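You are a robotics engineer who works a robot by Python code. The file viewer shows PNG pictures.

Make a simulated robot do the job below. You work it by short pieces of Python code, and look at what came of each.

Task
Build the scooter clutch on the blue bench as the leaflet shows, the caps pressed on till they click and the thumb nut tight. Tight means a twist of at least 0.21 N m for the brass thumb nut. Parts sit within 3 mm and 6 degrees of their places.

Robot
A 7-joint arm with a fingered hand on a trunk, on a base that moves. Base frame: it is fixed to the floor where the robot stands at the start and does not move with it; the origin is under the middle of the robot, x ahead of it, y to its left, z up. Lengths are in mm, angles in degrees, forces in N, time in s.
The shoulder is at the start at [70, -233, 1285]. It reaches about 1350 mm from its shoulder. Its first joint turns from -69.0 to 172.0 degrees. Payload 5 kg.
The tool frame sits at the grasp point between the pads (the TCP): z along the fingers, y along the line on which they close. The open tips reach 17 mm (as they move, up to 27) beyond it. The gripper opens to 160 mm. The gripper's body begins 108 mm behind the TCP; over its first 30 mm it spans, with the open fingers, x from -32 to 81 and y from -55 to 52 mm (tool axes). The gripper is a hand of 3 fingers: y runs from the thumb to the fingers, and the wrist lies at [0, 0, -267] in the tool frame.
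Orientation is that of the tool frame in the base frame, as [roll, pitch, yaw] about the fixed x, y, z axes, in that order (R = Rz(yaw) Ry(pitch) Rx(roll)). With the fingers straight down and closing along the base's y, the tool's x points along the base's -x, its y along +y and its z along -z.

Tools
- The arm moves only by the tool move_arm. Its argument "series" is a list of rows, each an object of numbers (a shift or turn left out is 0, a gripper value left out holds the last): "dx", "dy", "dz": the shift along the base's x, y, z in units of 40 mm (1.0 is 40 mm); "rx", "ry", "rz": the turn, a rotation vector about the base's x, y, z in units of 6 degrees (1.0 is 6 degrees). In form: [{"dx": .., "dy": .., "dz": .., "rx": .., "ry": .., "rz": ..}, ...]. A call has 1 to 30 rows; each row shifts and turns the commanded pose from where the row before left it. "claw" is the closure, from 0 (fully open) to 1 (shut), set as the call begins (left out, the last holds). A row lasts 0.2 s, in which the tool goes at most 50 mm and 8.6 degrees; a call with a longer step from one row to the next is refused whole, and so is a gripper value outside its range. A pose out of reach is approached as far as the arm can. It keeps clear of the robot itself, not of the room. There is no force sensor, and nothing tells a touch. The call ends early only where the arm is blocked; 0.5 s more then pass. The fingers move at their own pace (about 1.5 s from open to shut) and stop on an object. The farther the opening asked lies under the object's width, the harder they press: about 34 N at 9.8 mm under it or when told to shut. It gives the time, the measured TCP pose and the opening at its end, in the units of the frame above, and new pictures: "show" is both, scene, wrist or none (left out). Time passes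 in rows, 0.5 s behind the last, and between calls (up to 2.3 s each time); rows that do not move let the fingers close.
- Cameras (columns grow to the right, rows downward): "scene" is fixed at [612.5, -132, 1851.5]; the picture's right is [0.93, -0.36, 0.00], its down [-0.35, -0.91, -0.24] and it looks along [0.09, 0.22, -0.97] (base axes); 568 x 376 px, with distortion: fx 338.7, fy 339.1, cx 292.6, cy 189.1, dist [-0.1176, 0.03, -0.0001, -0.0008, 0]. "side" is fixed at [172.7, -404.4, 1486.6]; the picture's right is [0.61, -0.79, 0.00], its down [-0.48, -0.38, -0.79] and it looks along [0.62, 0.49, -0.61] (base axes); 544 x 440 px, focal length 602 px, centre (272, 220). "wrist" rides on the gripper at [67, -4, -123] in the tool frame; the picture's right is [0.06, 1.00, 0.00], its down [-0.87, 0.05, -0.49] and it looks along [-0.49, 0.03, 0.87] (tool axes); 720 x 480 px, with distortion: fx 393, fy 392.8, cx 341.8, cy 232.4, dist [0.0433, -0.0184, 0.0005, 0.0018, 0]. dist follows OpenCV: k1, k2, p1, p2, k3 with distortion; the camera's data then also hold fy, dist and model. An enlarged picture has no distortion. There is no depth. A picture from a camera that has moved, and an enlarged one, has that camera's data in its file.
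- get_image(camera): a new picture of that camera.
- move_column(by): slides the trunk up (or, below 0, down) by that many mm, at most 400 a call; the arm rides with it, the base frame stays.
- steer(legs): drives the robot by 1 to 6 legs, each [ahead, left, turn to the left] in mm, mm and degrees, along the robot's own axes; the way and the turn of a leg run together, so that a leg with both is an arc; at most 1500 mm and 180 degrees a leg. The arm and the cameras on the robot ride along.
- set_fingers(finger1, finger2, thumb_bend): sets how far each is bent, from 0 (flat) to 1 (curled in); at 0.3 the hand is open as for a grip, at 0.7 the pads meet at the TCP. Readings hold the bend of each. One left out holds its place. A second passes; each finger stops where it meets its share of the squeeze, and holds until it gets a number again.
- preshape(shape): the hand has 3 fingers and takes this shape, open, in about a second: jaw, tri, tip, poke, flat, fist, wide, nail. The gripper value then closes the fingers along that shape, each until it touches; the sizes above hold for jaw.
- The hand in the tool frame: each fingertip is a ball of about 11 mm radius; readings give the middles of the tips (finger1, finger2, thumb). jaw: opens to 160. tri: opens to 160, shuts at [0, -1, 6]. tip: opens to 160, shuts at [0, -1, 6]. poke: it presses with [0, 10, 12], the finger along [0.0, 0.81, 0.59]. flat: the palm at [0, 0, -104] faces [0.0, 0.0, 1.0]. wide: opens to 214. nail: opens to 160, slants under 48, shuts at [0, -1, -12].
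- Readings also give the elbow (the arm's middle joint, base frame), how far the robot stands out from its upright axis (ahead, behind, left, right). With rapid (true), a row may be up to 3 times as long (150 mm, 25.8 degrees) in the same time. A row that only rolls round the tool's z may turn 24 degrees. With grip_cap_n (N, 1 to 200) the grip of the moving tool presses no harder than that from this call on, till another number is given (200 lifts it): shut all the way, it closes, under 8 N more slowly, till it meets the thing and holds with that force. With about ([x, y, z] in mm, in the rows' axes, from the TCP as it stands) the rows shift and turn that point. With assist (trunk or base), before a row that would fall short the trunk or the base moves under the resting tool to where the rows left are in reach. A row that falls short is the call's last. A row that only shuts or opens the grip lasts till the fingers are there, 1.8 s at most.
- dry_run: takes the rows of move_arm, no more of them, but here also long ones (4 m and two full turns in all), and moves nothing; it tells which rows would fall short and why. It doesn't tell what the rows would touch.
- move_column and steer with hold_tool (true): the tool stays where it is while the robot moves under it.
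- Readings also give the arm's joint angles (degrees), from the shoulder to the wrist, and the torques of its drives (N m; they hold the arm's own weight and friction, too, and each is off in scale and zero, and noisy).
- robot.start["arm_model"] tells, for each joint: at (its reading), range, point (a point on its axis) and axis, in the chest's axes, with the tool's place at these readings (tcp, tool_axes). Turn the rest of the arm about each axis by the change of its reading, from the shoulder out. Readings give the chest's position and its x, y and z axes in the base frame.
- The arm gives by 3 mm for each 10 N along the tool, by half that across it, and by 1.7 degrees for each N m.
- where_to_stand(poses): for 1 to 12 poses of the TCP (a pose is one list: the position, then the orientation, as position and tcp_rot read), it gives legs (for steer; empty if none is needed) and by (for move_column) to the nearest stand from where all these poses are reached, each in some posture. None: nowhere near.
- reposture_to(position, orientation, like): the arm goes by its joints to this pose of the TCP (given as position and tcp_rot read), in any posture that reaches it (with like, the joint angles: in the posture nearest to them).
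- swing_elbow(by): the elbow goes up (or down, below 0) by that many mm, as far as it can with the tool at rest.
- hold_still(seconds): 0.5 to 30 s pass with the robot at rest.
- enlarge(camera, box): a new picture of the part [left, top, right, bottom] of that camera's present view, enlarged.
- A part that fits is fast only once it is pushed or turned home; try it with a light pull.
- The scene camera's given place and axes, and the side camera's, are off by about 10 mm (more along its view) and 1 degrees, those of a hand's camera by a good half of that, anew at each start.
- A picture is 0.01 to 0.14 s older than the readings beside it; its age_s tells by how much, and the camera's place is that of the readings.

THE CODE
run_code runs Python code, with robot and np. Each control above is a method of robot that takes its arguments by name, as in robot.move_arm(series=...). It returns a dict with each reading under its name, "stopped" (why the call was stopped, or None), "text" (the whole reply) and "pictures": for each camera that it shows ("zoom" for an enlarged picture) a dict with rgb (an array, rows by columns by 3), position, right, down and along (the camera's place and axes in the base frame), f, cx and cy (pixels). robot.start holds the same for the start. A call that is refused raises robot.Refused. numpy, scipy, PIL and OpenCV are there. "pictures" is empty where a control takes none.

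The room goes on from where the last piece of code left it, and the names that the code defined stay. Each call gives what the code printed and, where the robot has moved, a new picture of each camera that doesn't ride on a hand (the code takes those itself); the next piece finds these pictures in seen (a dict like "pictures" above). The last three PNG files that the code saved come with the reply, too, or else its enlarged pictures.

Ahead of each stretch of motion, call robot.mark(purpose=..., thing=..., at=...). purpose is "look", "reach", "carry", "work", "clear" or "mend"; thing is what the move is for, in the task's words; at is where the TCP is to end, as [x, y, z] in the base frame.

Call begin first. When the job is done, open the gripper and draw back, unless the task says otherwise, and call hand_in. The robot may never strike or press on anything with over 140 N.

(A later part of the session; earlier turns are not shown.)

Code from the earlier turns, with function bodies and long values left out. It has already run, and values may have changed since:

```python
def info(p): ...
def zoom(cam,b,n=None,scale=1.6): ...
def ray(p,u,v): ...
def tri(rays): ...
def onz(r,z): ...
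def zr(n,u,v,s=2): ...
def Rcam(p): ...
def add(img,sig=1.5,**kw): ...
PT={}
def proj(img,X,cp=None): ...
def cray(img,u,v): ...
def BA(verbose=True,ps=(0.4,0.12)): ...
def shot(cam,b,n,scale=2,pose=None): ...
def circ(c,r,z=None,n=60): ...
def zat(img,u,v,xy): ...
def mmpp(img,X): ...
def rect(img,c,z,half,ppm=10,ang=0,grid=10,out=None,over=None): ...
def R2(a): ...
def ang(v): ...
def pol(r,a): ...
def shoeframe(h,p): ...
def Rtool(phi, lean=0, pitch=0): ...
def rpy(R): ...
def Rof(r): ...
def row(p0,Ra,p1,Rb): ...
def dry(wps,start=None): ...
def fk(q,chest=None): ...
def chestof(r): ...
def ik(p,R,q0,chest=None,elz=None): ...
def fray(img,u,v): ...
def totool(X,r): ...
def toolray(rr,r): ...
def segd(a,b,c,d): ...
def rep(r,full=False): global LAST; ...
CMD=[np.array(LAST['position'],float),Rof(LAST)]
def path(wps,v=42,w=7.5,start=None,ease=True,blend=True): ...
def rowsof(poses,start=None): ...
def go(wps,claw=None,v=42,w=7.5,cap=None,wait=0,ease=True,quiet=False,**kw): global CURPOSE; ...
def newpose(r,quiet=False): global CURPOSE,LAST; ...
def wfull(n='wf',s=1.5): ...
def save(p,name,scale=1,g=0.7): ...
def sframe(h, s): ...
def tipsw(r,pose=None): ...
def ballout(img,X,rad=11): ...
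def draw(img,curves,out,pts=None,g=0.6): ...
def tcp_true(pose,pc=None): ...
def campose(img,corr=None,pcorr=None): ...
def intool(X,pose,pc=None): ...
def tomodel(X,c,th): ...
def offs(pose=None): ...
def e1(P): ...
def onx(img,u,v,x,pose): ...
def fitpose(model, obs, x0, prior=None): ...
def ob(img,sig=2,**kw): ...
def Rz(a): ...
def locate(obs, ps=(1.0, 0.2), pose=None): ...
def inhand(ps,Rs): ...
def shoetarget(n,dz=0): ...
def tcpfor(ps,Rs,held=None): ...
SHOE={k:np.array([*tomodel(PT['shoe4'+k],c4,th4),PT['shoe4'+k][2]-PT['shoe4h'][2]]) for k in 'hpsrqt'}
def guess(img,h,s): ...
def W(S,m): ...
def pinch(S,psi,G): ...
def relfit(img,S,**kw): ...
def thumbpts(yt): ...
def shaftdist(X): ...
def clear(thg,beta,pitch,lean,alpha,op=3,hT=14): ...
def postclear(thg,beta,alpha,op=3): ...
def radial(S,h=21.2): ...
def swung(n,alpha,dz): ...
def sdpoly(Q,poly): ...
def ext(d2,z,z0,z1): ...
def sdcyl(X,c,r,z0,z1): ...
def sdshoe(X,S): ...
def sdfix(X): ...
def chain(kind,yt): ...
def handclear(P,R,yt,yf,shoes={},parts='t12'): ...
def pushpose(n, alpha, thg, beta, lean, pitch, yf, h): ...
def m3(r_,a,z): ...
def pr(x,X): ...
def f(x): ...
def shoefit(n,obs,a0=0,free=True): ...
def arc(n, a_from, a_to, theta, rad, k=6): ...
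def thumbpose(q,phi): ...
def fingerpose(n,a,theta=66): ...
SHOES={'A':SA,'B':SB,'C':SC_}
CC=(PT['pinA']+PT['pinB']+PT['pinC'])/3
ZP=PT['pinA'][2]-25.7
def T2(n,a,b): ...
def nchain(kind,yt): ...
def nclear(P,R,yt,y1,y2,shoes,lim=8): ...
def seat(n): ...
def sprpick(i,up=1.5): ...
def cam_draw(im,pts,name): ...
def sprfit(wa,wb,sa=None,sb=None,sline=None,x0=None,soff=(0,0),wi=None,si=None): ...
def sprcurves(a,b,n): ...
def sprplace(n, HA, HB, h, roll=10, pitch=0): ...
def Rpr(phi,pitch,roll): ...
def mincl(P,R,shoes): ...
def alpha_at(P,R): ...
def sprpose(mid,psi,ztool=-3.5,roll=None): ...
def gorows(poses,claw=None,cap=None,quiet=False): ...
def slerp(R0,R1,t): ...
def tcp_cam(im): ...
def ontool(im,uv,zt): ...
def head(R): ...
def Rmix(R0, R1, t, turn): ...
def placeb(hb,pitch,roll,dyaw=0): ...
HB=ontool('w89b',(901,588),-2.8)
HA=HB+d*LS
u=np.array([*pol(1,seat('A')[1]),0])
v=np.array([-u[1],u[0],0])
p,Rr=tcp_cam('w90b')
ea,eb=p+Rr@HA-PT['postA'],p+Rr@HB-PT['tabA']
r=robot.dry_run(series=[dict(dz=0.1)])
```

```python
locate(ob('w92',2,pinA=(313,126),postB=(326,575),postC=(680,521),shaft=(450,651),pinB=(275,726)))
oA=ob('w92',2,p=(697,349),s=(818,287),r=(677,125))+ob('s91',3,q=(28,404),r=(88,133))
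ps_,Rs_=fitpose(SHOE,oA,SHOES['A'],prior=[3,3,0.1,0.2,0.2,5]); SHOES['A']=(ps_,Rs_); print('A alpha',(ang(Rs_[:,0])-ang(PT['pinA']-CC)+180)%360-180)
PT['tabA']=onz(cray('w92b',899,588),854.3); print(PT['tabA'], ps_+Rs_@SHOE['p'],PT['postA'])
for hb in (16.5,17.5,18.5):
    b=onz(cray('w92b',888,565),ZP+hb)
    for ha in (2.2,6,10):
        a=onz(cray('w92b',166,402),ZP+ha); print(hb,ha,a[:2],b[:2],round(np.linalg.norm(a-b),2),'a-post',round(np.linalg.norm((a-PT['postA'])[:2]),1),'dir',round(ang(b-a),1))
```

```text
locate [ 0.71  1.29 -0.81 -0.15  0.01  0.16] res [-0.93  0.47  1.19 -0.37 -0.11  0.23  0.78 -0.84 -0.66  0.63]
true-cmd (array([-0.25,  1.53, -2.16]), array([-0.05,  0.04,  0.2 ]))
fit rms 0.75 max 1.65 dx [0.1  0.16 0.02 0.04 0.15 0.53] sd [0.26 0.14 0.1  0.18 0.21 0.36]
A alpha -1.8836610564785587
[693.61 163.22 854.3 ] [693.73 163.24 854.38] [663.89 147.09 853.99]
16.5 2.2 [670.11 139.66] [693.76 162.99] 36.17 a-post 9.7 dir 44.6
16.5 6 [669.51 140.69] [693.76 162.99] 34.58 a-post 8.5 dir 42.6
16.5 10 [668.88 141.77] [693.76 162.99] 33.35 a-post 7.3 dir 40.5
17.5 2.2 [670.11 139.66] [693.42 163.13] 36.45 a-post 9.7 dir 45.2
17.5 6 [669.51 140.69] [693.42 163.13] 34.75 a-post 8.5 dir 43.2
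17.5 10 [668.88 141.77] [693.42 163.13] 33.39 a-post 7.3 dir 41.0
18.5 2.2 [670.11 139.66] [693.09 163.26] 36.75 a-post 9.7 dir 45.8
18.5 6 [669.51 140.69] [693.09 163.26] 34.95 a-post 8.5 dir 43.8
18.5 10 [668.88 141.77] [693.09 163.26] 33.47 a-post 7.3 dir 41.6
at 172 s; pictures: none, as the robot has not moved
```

```python
def sdspring(X,a,b):
    d=b-a; L=np.linalg.norm(d); u_=d/L; t=(X-a)@u_; rad=np.linalg.norm(X-a-np.outer(t,u_),axis=1)
    dx=np.maximum(np.abs(t-L/2)-12,0); coil=np.hypot(np.maximum(rad-4.5,0),dx)+np.minimum(np.maximum(rad-4.5,np.abs(t-L/2)-12),0)
    eyes=[np.hypot(np.hypot(*(X-c)[:,:2].T)-3.45,(X-c)[:,2])-0.8 for c in (a,b)]
    return np.minimum(coil,np.minimum(*eyes))
def seated(n):
    S=SHOES[n]; t=S[0]+S[1]@SHOE['p']; q=PT['post'+n].copy(); t[2]=q[2]=ZP+15.6; return q,t
def nclear2(P,R,yt,y1,y2,lim=3,springs='BC'):
    out=nclear(P,R,yt,y1,y2,SHOES,lim)
    for k,y in (('t',yt),('1',y1),('2',y2)):
        C,Rr_=nchain(k,y); X=P+C@R.T
        for n in springs:
            m=(sdspring(X,*seated(n))-Rr_).min()
            if m<lim: out[k]['spr'+n]=round(float(m),1)
    return out
def presspose(phi,pit,roll,e,lat,h,yf=33):
    R=Rpr(phi,pit,roll); N=np.array([-15.2,yf-6.2,-0.4])
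    X=np.array([*(PT['tabA'][:2]+pol(e,phi)+pol(lat,phi+90)),ZP+h]); return X-R@N,R
print(Rpr(47,0,10)@[1,0,0],Rpr(47,5,0)@[0,1,0])
for phi in (43,48,53):
  for pit,roll in ((0,10),(2,8),(3,6)):
    for lat in (1.5,-2.5):
        P,R=presspose(phi,pit,roll,2.3,lat,15.8); print(phi,pit,roll,lat,nclear2(P,R,-34.5,33,33,2))
```

```text
[-0.72  0.67  0.17] [ 0.68  0.73 -0.09]
43 0 10 1.5 {'t': {'pin': -0.1, 'shoeA': 0.6, 'shoeB': 1.7}, '1': {}, '2': {'pin': 1.7, 'shoeA': -0.8}}
43 0 10 -2.5 {'t': {'shoeA': 1.2, 'shoeB': 1.8}, '1': {}, '2': {'pin': -0.5, 'shoeA': -0.1}}
43 2 8 1.5 {'t': {'pin': 0.3, 'shoeA': 2.0}, '1': {'shoeA': 1.3}, '2': {'shoeA': -0.7}}
43 2 8 -2.5 {'t': {}, '1': {'shoeA': 1.3}, '2': {'pin': -0.4, 'shoeA': -0.1}}
43 3 6 1.5 {'t': {'pin': 0.2}, '1': {'shoeA': 0.5}, '2': {'shoeA': -0.9}}
43 3 6 -2.5 {'t': {}, '1': {'shoeA': 0.5}, '2': {'pin': -0.1, 'shoeA': -0.1}}
48 0 10 1.5 {'t': {'shoeA': 1.6, 'shoeB': 1.6}, '1': {}, '2': {'shoeA': -0.8}}
48 0 10 -2.5 {'t': {'shoeB': 1.7, 'sprB': 1.9}, '1': {}, '2': {'pin': 0.9, 'shoeA': -0.1}}
48 2 8 1.5 {'t': {}, '1': {'shoeA': 1.3}, '2': {'shoeA': -0.9}}
48 2 8 -2.5 {'t': {}, '1': {'shoeA': 1.3}, '2': {'pin': 1.2, 'shoeA': -0.1}}
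48 3 6 1.5 {'t': {}, '1': {'shoeA': 0.5}, '2': {'shoeA': -1.0}}
48 3 6 -2.5 {'t': {}, '1': {'shoeA': 0.5}, '2': {'pin': 1.6, 'shoeA': -0.1}}
53 0 10 1.5 {'t': {'shoeB': 1.6, 'sprB': 1.4}, '1': {}, '2': {'shoeA': -0.8}}
53 0 10 -2.5 {'t': {'shoeB': -1.4, 'sprB': 1.4}, '1': {}, '2': {'shoeA': -0.1}}
53 2 8 1.5 {'t': {}, '1': {'shoeA': 1.3}, '2': {'shoeA': -1.0}}
53 2 8 -2.5 {'t': {'shoeB': -0.7}, '1': {'shoeA': 1.3}, '2': {'shoeA': -0.1}}
53 3 6 1.5 {'t': {}, '1': {'shoeA': 0.5}, '2': {'shoeA': -1.1}}
53 3 6 -2.5 {'t': {'shoeB': -0.2}, '1': {'shoeA': 0.5}, '2': {'shoeA': -0.3}}
at 172 s; pictures: none, as the robot has not moved
```

```python
p,Rr=tcp_cam('w92'); o=p-CMD[0]; print(o)
P,R=presspose(48,1,9,2.4,0,23.0)
robot.mark(purpose='mend',thing='spring',at=[float(x) for x in P])
go([(CMD[0]+[0,0,10],CMD[1])],claw=1-35/160,v=6,ease=False)
go([(P-o+[0,0,4],R),(P-o+[0,0,3],R),(P-o,R)],claw=1-45/160,v=2.5,w=3,wait=4)
shot('wrist',[200,130,530,400],'w93',1.7); shot('wrist',[280,180,440,290],'w93b',1.7); shot('side',[182,222,222,256],'s93',2)
```

```text
[-1.28 -1.31 -0.09]
t 173.1 pos [673.8, 160.9, 862.5] rot [-177.6, -11.7, 135.2] gap 37.0 stopped None
 q [85.8, 36.7, -107.4, 120.5, -67.9, -3.1, 134.0] tau [44.61, -0.51, 15.8, -2.15, 0.46, 0.72, -0.02]
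 tips [[15.2, 28.3, -12.1], [-14.5, 30.1, -12.0], [-0.3, -29.8, -12.7]] bend [0.66, 0.65, 0.52] elbow [727.4, -284.0, 1339.1]
  p92 read-cmd [-0.86 -1.85 -1.75] [0.03 0.1  0.16]
t 175.6 pos [666.7, 156.2, 858.8] rot [-179.0, -9.1, 138.3] gap 46.6 stopped None
 q [85.9, 36.4, -108.2, 122.4, -68.6, -6.8, 133.1] tau [44.79, 0.37, 16.11, -1.6, 0.47, 0.53, -0.02]
 tips [[14.9, 32.6, -12.9], [-15.3, 32.1, -10.8], [-0.2, -35.2, -12.8]] bend [0.63, 0.63, 0.47] elbow [725.6, -281.8, 1335.0]
  p93 read-cmd [-0.71 -0.23 -0.76] [0.07 0.07 0.3 ]
at 176 s; pictures: scene, side, w93.png, w93b.png, s93.png
```

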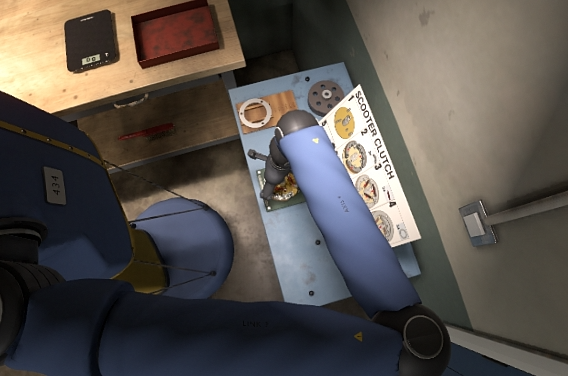

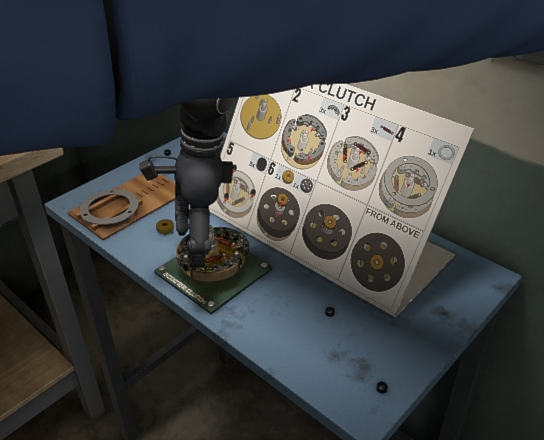

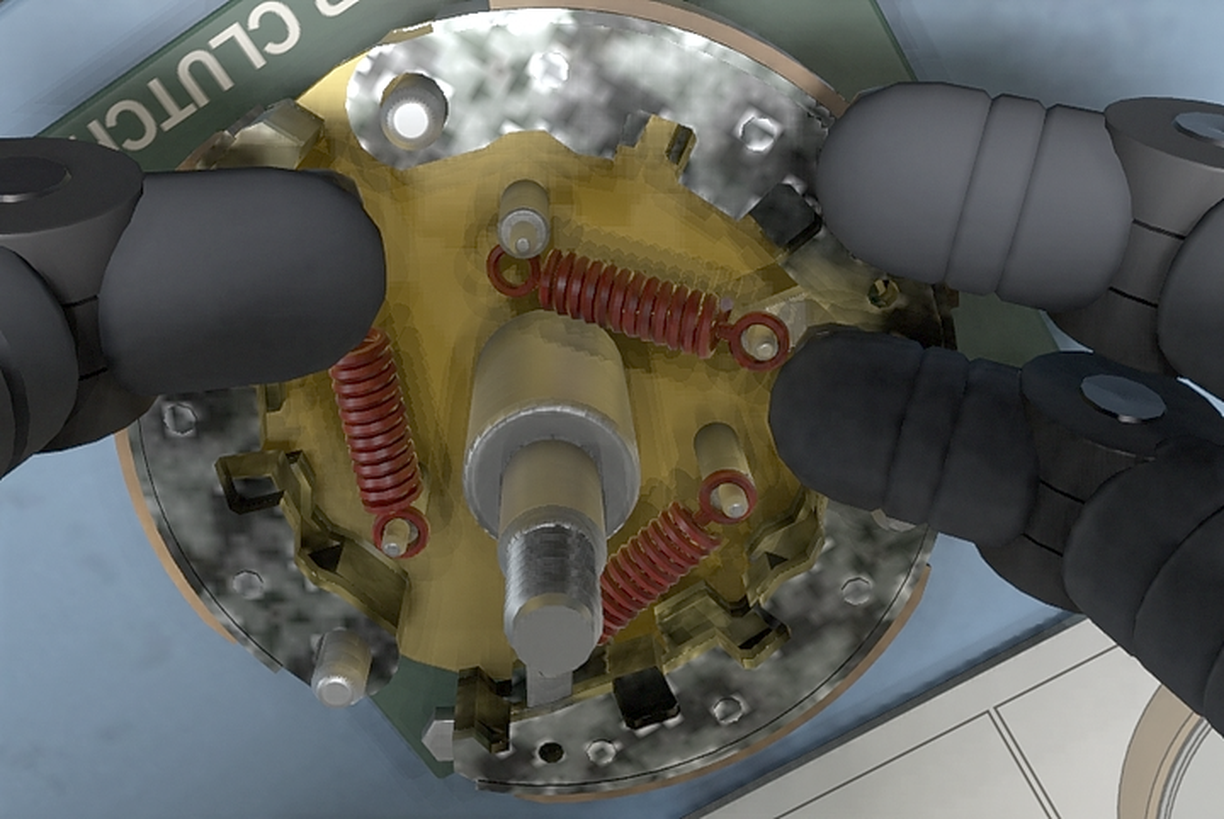

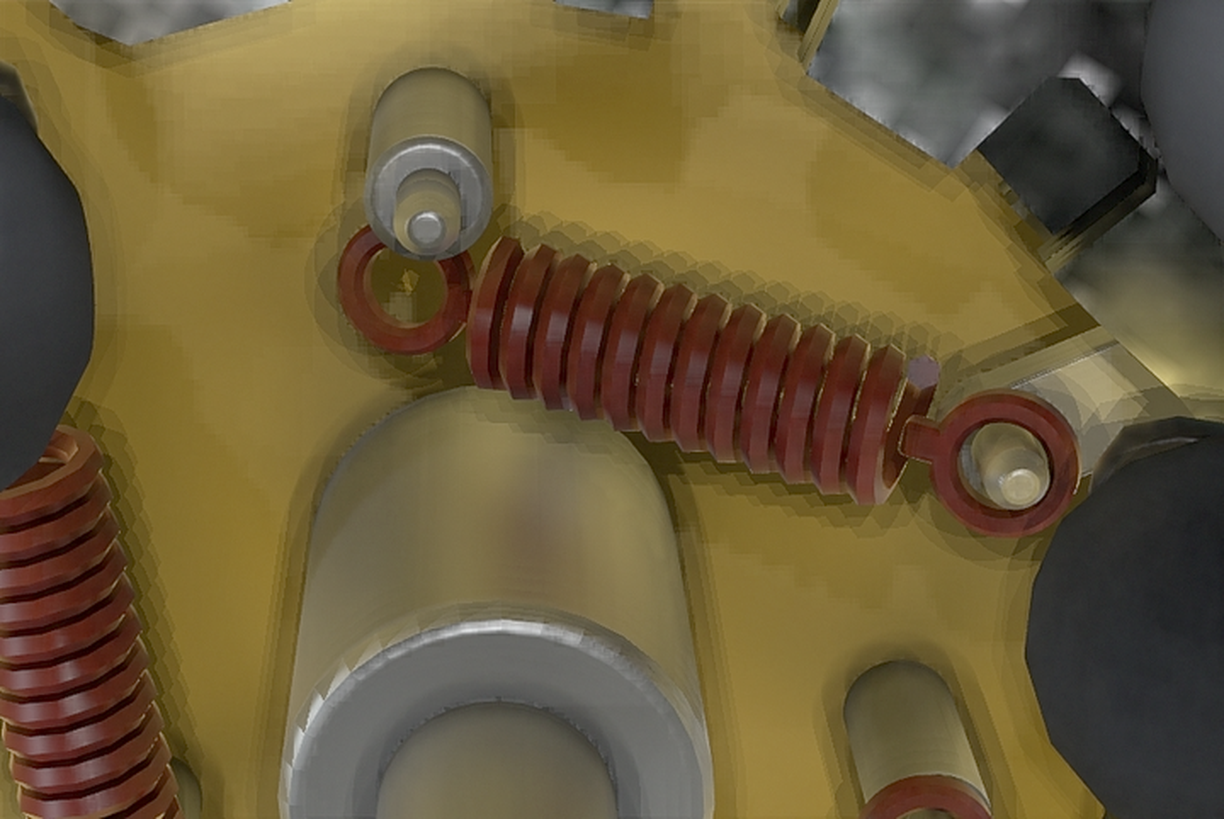

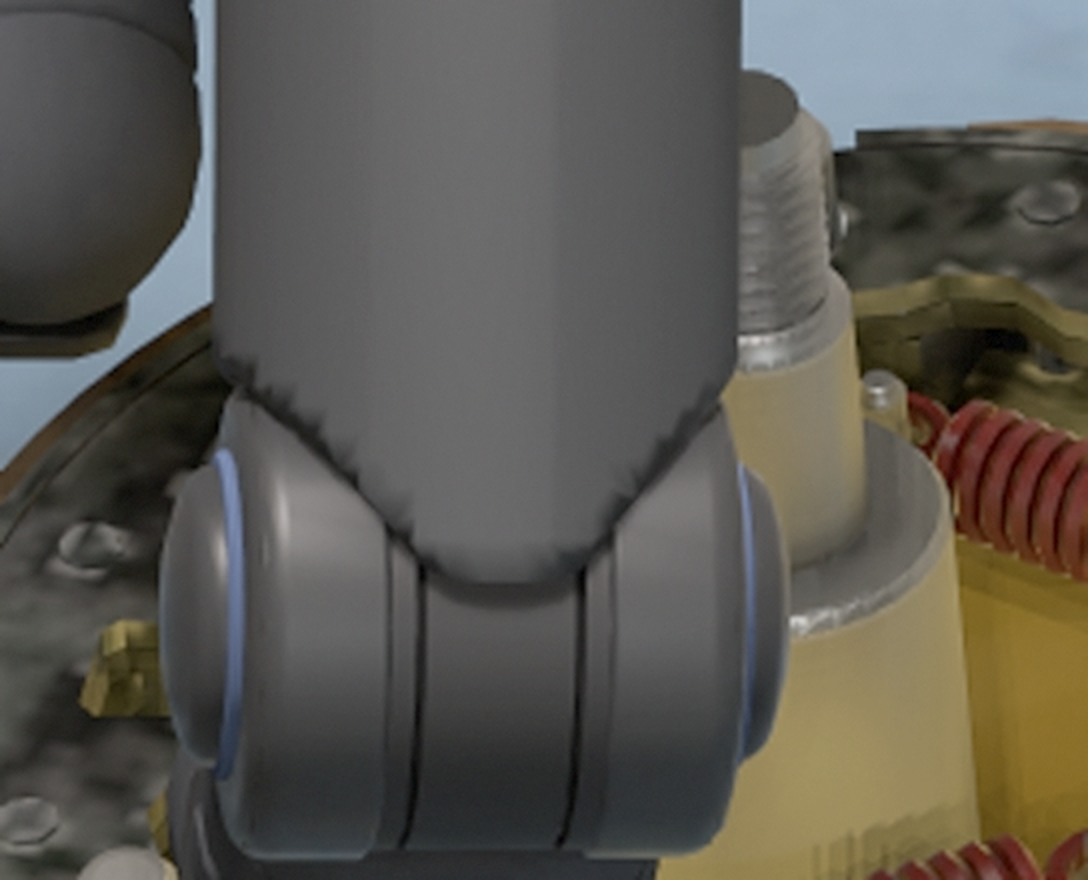

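```python
locate(ob('w93',2,pinA=(409,120),postB=(394,549),postC=(736,510),shaft=(553,639),pinB=(336,690))+ob('w93b',3,postA=(426,228)))
p,Rr=tcp_cam('w93b'); print(p-CMD[0])
T=onz(cray('w93b',1020,486),854.3); print('tab',T,PT['tabA'],Rr.T@(T-p))
for uv in [(1090,485),(1105,445),(1130,425),(1200,418)]: print(uv,ontool('w93b',uv,-1.2),ontool('w93b',uv,-3))
for hb in (16.5,17.5):
    b=onz(cray('w93b',1007,464),ZP+hb)
    for ha in (2.2,4,6):
        a=onz(cray('w93b',404,283),ZP+ha); print(hb,ha,a[:2],b[:2],round(np.linalg.norm(a-b),2),'a-post',round(np.linalg.norm((a-PT['postA'])[:2]),1),'dir',round(ang(b-a),1))
shot('wrist',[395,215,475,295],'w93c',1.7)
```

```text
locate [-1.05  0.42 -0.09 -0.07 -0.02 -0.04] res [ 0.08  0.53 -0.38 -0.36 -0.17 -0.53 -0.13 -0.26 -0.35  1.24  0.52 -0.39]
true-cmd (array([-1.76,  0.18, -0.84]), array([-0.01,  0.05,  0.26]))
[-0.71 -1.85 -1.27]
tab [693.81 163.03 854.3 ] [693.61 163.22 854.3 ] [-15.05  24.38   1.2 ]
(1090, 485) [-13.32  27.31  -1.2 ] [-12.27  26.78  -3.  ]
(1105, 445) [-10.92  27.65  -1.2 ] [-9.89 27.12 -3.  ]
(1130, 425) [-9.66 28.71 -1.2 ] [-8.66 28.16 -3.  ]
(1200, 418) [-9.01 32.18 -1.2 ] [-8.02 31.58 -3.  ]
16.5 2.2 [669.87 140.37] [694.01 162.84] 35.95 a-post 9.0 dir 42.9
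16.5 4 [669.43 140.77] [694.01 162.84] 35.33 a-post 8.4 dir 41.9
16.5 6 [668.94 141.21] [694.01 162.84] 34.74 a-post 7.7 dir 40.8
17.5 2.2 [669.87 140.37] [693.58 162.93] 36.13 a-post 9.0 dir 43.6
17.5 4 [669.43 140.77] [693.58 162.93] 35.45 a-post 8.4 dir 42.5
17.5 6 [668.94 141.21] [693.58 162.93] 34.8 a-post 7.7 dir 41.4
at 176 s; pictures: w93c.png
```

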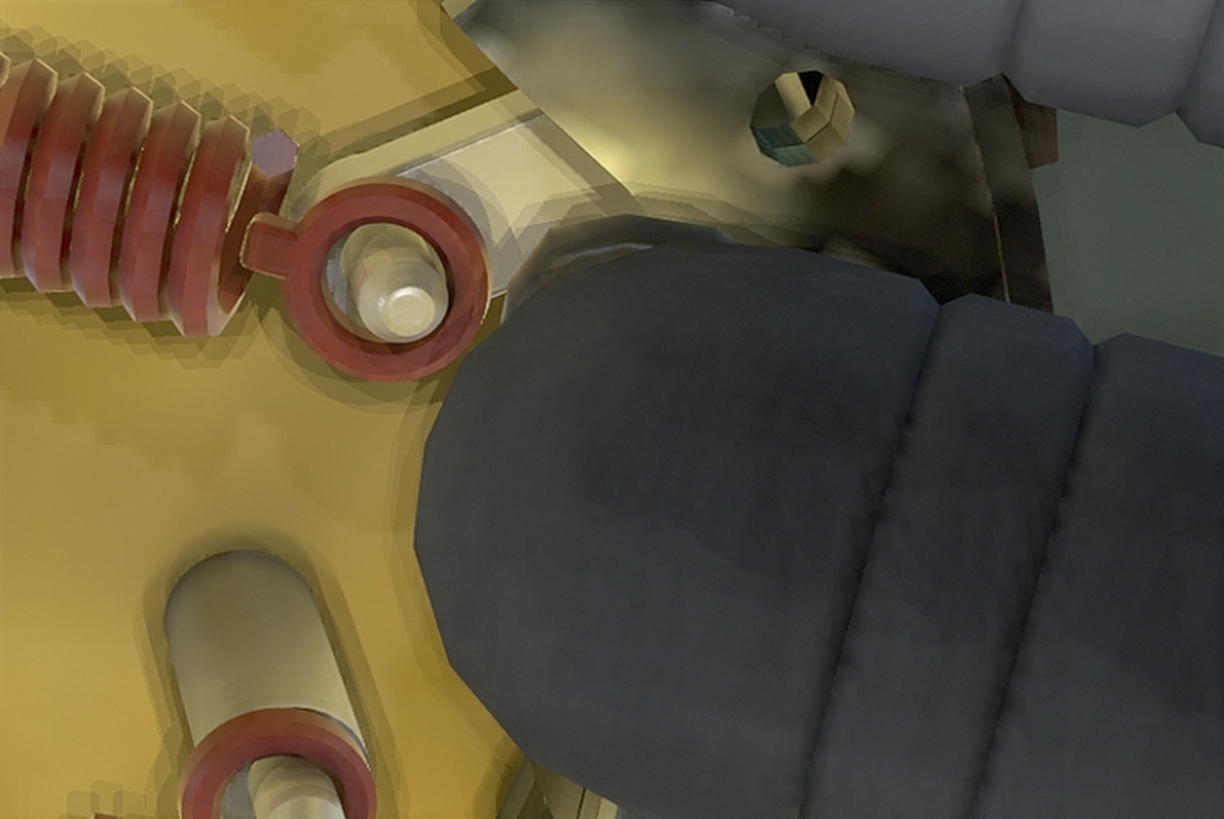

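```python
uy=np.array([*pol(1,48),0]); ux=np.array([*pol(1,138),0])
robot.mark(purpose='mend',thing='spring',at=[float(x) for x in CMD[0]+[0,0,-4.3]])
go([(CMD[0]-0.5*uy+[0,0,-1.5],CMD[1]),(CMD[0]-0.6*uy+[0,0,-4.3],CMD[1])],v=1.0,ease=False,wait=1)
shot('wrist',[200,130,530,400],'w94',1.7); shot('wrist',[280,180,440,290],'w94b',1.7)
```

```text
t 177.1 pos [665.9, 156.7, 854.5] rot [-179.0, -9.1, 138.3] gap 46.6 stopped None
 q [85.5, 36.3, -108.3, 122.2, -68.5, -7.1, 132.9] tau [44.25, 0.03, 15.54, -1.52, 0.6, 0.51, -0.01]
 tips [[14.9, 32.6, -12.9], [-15.3, 32.1, -10.8], [-0.2, -35.2, -12.8]] bend [0.63, 0.63, 0.47] elbow [727.2, -279.2, 1333.9]
  p94 read-cmd [-1.11  0.71 -0.76] [0.07 0.07 0.3 ]
at 177 s; pictures: scene, side, w94.png, w94b.png
```

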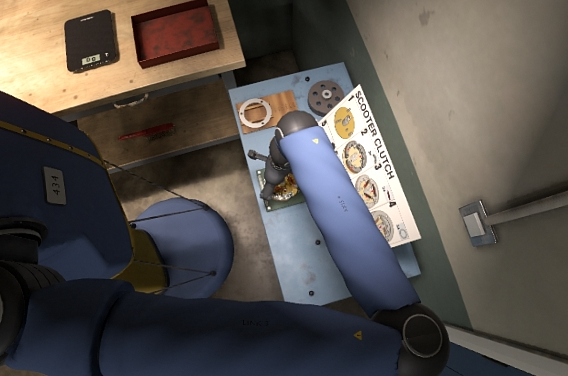

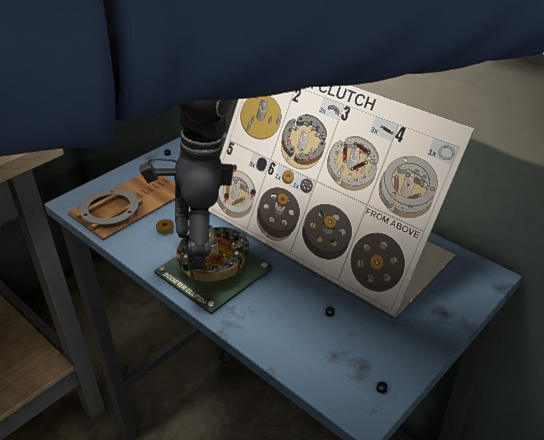

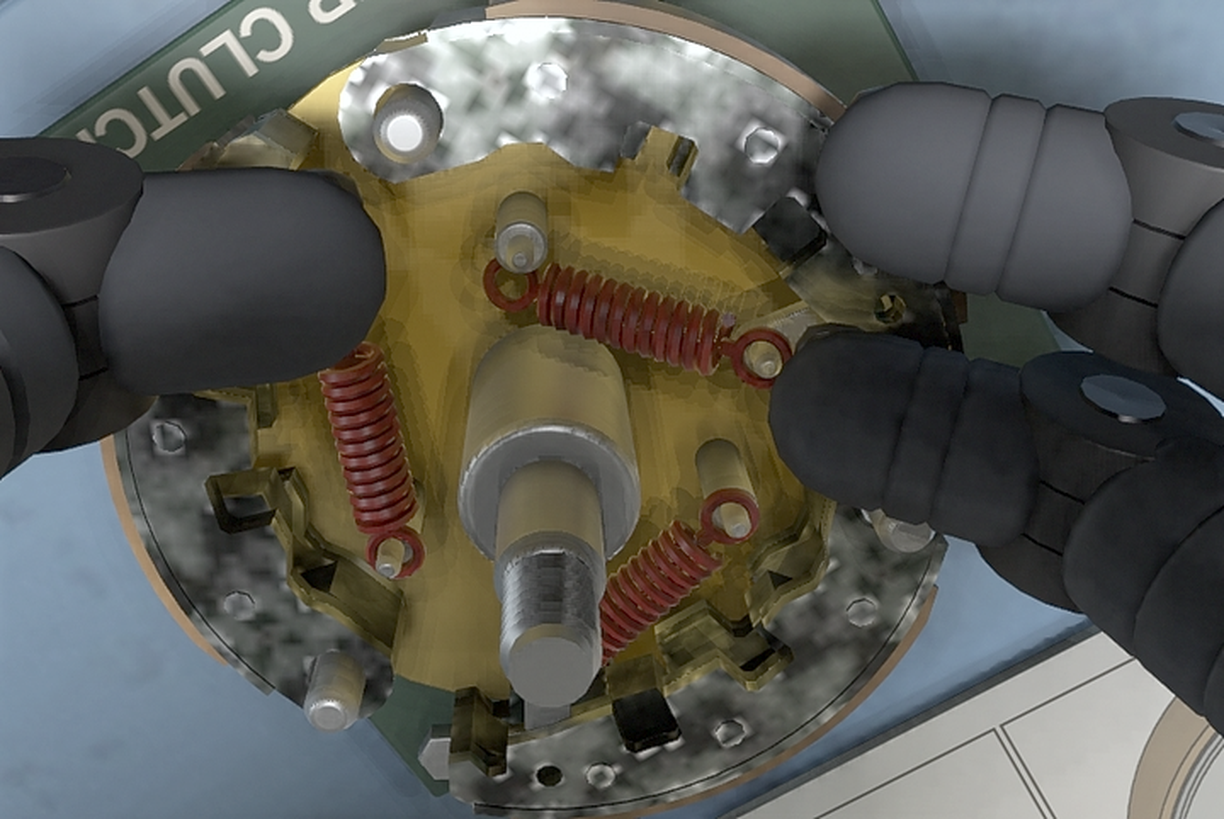

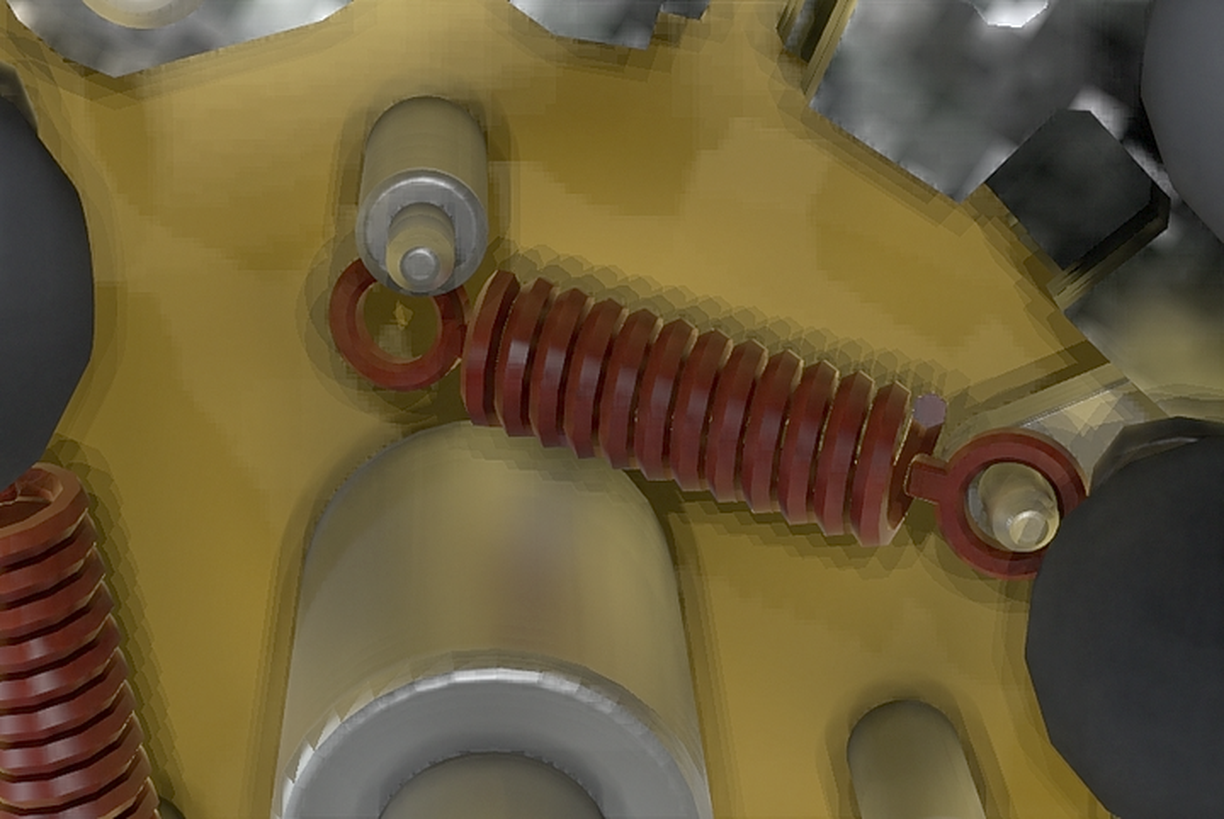

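```python
locate(ob('w94',2,pinA=(403,133),postB=(388,570),postC=(738,530),shaft=(552,672),pinB=(329,715))+ob('w94b',3,postA=(419,265)))
p,Rr=tcp_cam('w94b'); print(p-CMD[0])
T=onz(cray('w94b',1031,528),854.3); print('tab',T,Rr.T@(T-p)); print('nail h',(p+Rr@np.array([-15.2,27.2,-0.4]))[2]-ZP)
shot('wrist',[395,215,475,295],'w94c',1.7)
```

```text
locate [-1.02  0.11 -0.79 -0.02 -0.07 -0.  ] res [-0.04  0.66 -0.14 -0.28  0.05 -0.49 -0.51 -0.5  -0.21  0.95  0.53 -0.24]
true-cmd (array([-2.13,  0.83, -1.54]), array([0.05, 0.01, 0.3 ]))
[-0.68 -0.81 -1.17]
tab [693.9  163.16 854.3 ] [-15.05  24.25  -3.02]
nail h 17.616960064789396
at 177 s; pictures: w94c.png
```

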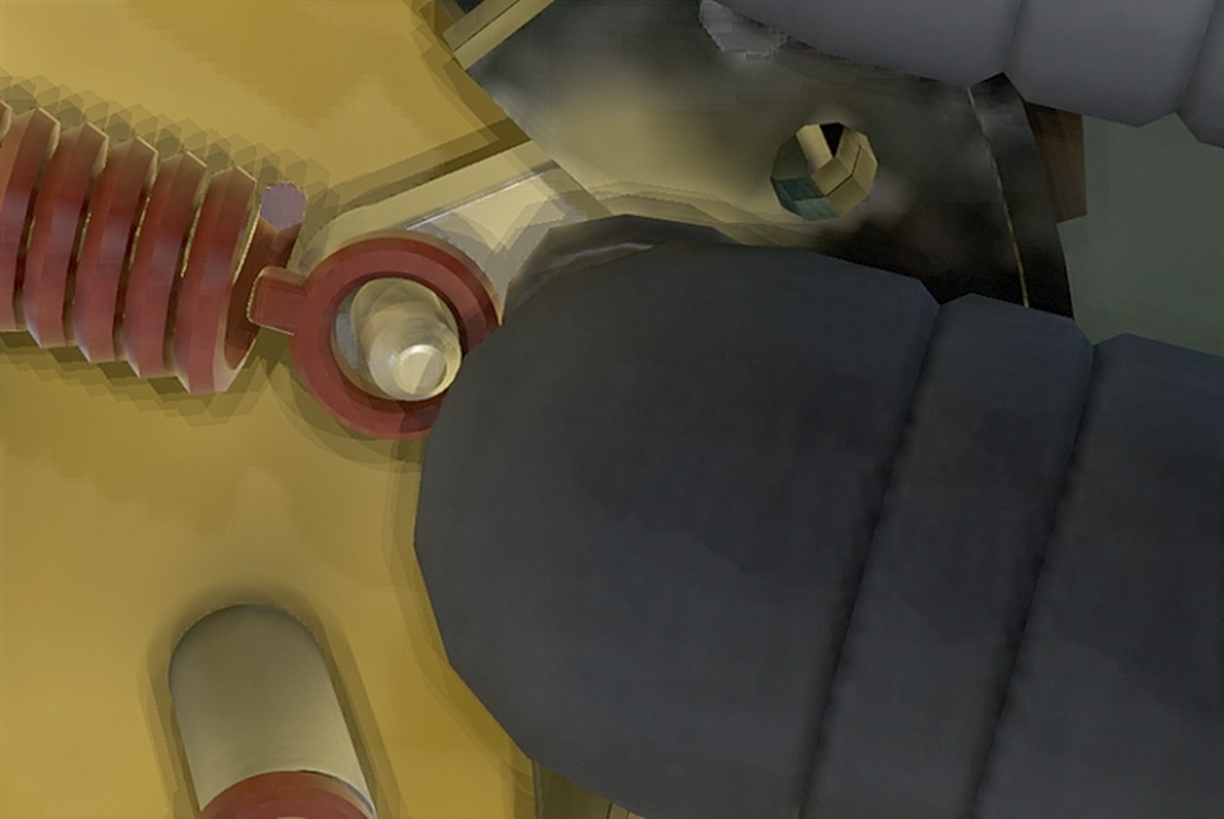

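```python
for nm,uv,zs in [('pin tip',(418,368),(-3,)),('pin base',(392,318),(2.5,)),('ring c',(397,335),(0.5,-0.5)),('ring L',(293,330),(1.5,)),('ring R',(501,335),(-0.5,-1.5)),('ring T',(398,230),(0,)),('ring B',(397,439),(0,)),('nail',(502,322),(-0.4,-1.4)),('nail2',(507,290),(-0.4,-1.4))]:
    for z in zs:
        X=ontool('w94c',uv,z); print(nm,z,X,'h %.1f'%((p+Rr@X)[2]-ZP))
```

```text
pin tip -3 [-15.08  24.08  -3.  ] h 20.3
pin base 2.5 [-16.26  24.22   2.5 ] h 14.6
ring c 0.5 [-15.81  24.     0.5 ] h 16.7
ring c -0.5 [-15.21  23.74  -0.5 ] h 17.8
ring L 1.5 [-16.45  20.27   1.5 ] h 15.7
ring R -0.5 [-14.94  27.64  -0.5 ] h 17.7
ring R -1.5 [-14.35  27.35  -1.5 ] h 18.8
ring T 0 [-10.97  23.17   0.  ] h 18.0
ring B 0 [-20.14  24.63   0.  ] h 16.5
nail -0.4 [-14.43  27.61  -0.4 ] h 17.7
nail -1.4 [-13.84  27.31  -1.4 ] h 18.8
nail2 -0.4 [-13.03  27.55  -0.4 ] h 18.0
nail2 -1.4 [-12.45  27.26  -1.4 ] h 19.0
at 177 s; pictures: none, as the robot has not moved
```

```python
go([(CMD[0]+[0,0,2.8],CMD[1])],v=3,ease=False)
go([],claw=1-41.9/160,wait=1)
shot('wrist',[200,130,530,400],'w95',1.7); shot('wrist',[395,215,475,295],'w95c',1.7)
```

```text
t 177.6 pos [665.9, 155.1, 856.5] rot [-179.0, -9.1, 138.3] gap 46.9 stopped None
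 q [85.7, 36.4, -108.2, 122.5, -68.6, -7.0, 133.2] tau [44.06, 0.21, 15.68, -1.56, 0.38, 0.59, 0.0]
 tips [[14.9, 32.6, -12.9], [-15.3, 32.1, -10.8], [-0.2, -35.2, -12.8]] bend [0.63, 0.63, 0.47] elbow [725.7, -280.0, 1338.7]
  p95 read-cmd [-1.11 -0.89 -1.56] [0.07 0.07 0.3 ]
t 178.6 pos [665.9, 155.0, 856.4] rot [-179.0, -9.1, 138.3] gap 41.4 stopped None
 q [85.6, 36.4, -108.2, 122.4, -68.6, -7.0, 133.1] tau [44.55, -0.28, 15.87, -1.49, 0.56, 0.58, 0.02]
 tips [[14.8, 31.2, -12.1], [-14.5, 30.4, -12.1], [0.4, -33.1, -13.7]] bend [0.64, 0.64, 0.5] elbow [725.7, -280.0, 1338.7]
  p96 read-cmd [-1.11 -0.99 -1.66] [0.07 0.07 0.3 ]
at 179 s; pictures: scene, side, w95.png, w95c.png
```

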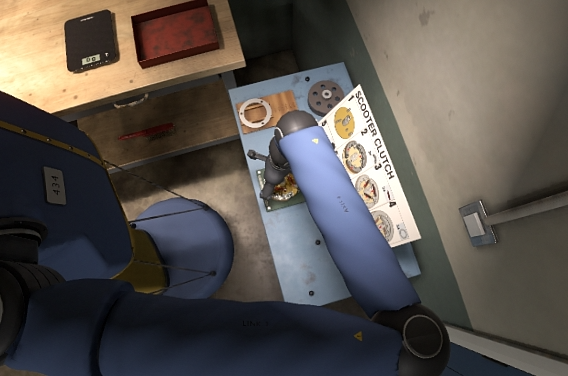

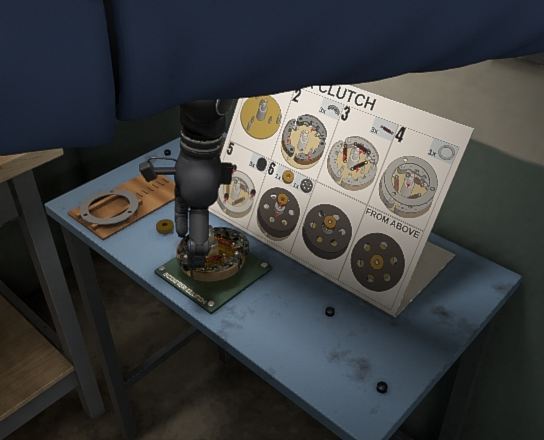

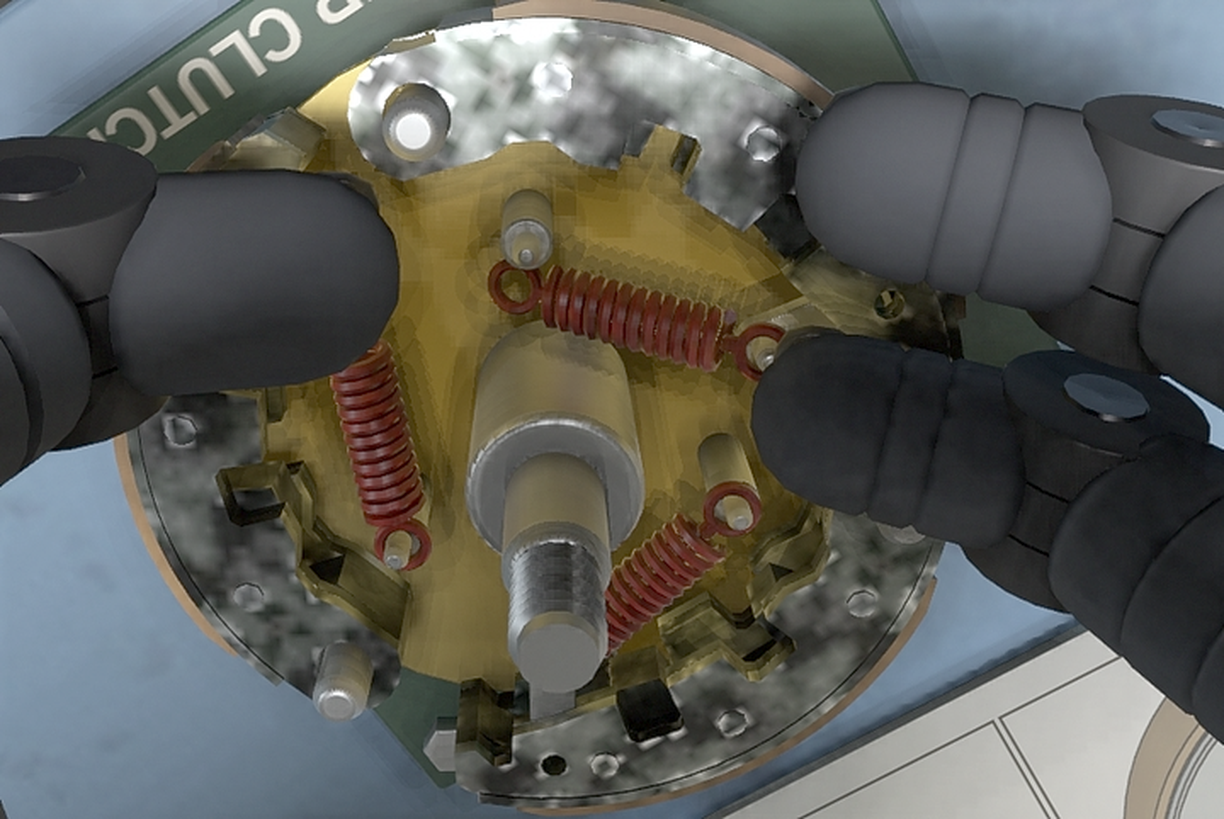

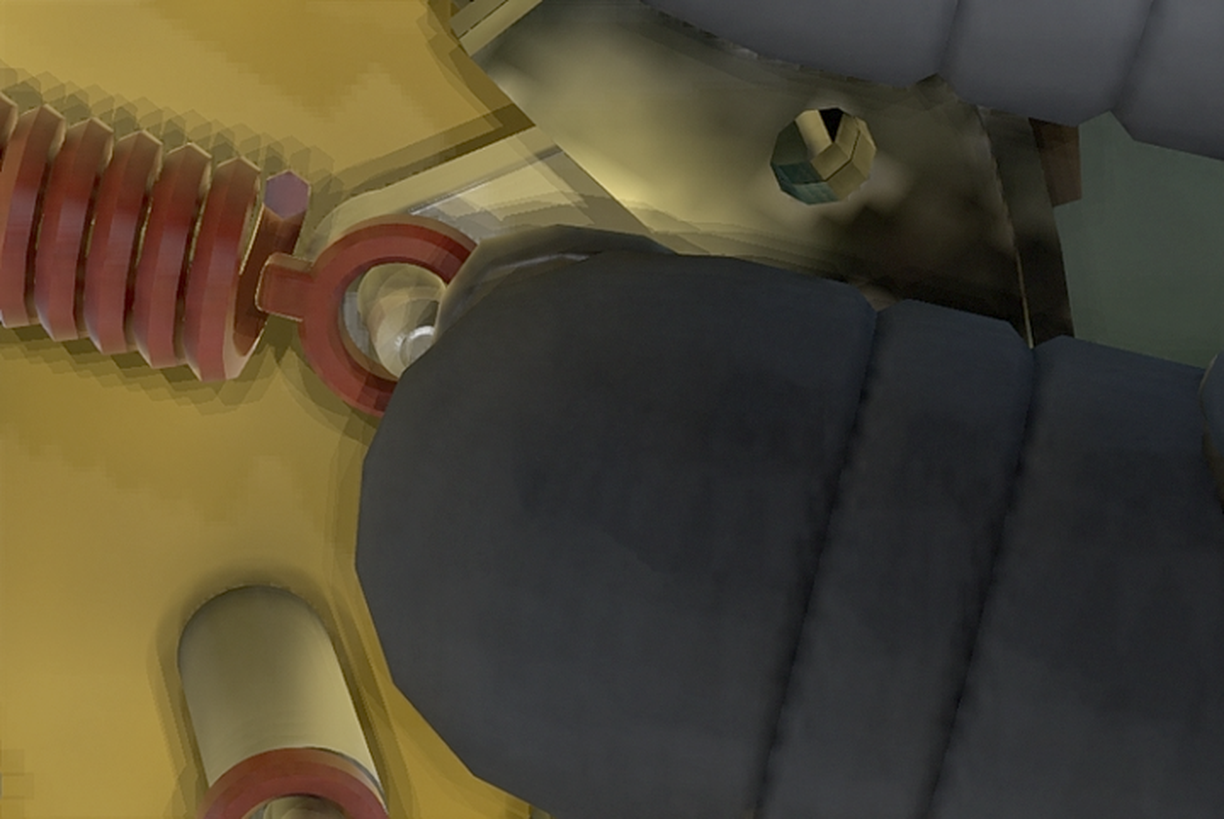

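```python
locate(ob('w95',2,pinA=(412,131),postB=(395,561),postC=(739,521),shaft=(558,656),pinB=(338,705),postA=(526,256)))
p,Rr=tcp_cam('w95c'); print(p-CMD[0])
T=onz(cray('w95c',423,351),854.3); print('tab',T,Rr.T@(T-p))
for uv in [(438,325),(443,295)]:
    X=ontool('w95c',uv,-0.9); print(X,(p+Rr@X)[2]-ZP)
```

```text
locate [ 0.38 -0.57  0.83  0.02 -0.01  0.02] res [-0.12  0.48  0.19 -0.3   0.59 -0.13 -0.19  0.11 -0.46  0.26  0.04 -0.29]
true-cmd (array([-0.73, -1.55, -0.83]), array([0.09, 0.06, 0.32]))
[-1.39 -0.98 -1.35]
tab [693.88 162.93 854.3 ] [-16.02  24.7   -0.55]
[-14.64  24.98  -0.9 ] 20.839491124111078
[-13.33  24.94  -0.9 ] 21.04749231463677
at 179 s; pictures: none, as the robot has not moved
```

```python
go([(CMD[0]+1.5*uy,CMD[1])],v=2,ease=False,wait=1,quiet=True)
shot('wrist',[395,215,475,295],'w96c',1.7)
go([(CMD[0]+[0,0,-3.3],CMD[1])],v=1.0,ease=False,wait=1)
shot('wrist',[200,130,530,400],'w97',1.7); shot('wrist',[395,215,475,295],'w97c',1.7)
```

```text
p97 read-cmd [-1.91 -2.1  -3.06] [0.07 0.07 0.3 ]
t 180.5 pos [666.7, 156.0, 853.9] rot [-179.0, -9.1, 138.3] gap 41.0 stopped None
 q [85.4, 36.2, -108.2, 122.0, -68.5, -7.1, 132.9] tau [44.35, 0.82, 15.65, -1.18, 0.43, 0.48, 0.03]
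 tips [[14.8, 31.2, -12.1], [-14.5, 30.4, -12.1], [-0.4, -33.3, -13.4]] bend [0.64, 0.64, 0.5] elbow [729.0, -280.7, 1333.1]
  p98 read-cmd [-1.31 -1.1  -0.86] [0.07 0.07 0.3 ]
at 181 s; pictures: scene, side, w96c.png, w97.png, w97c.png
```

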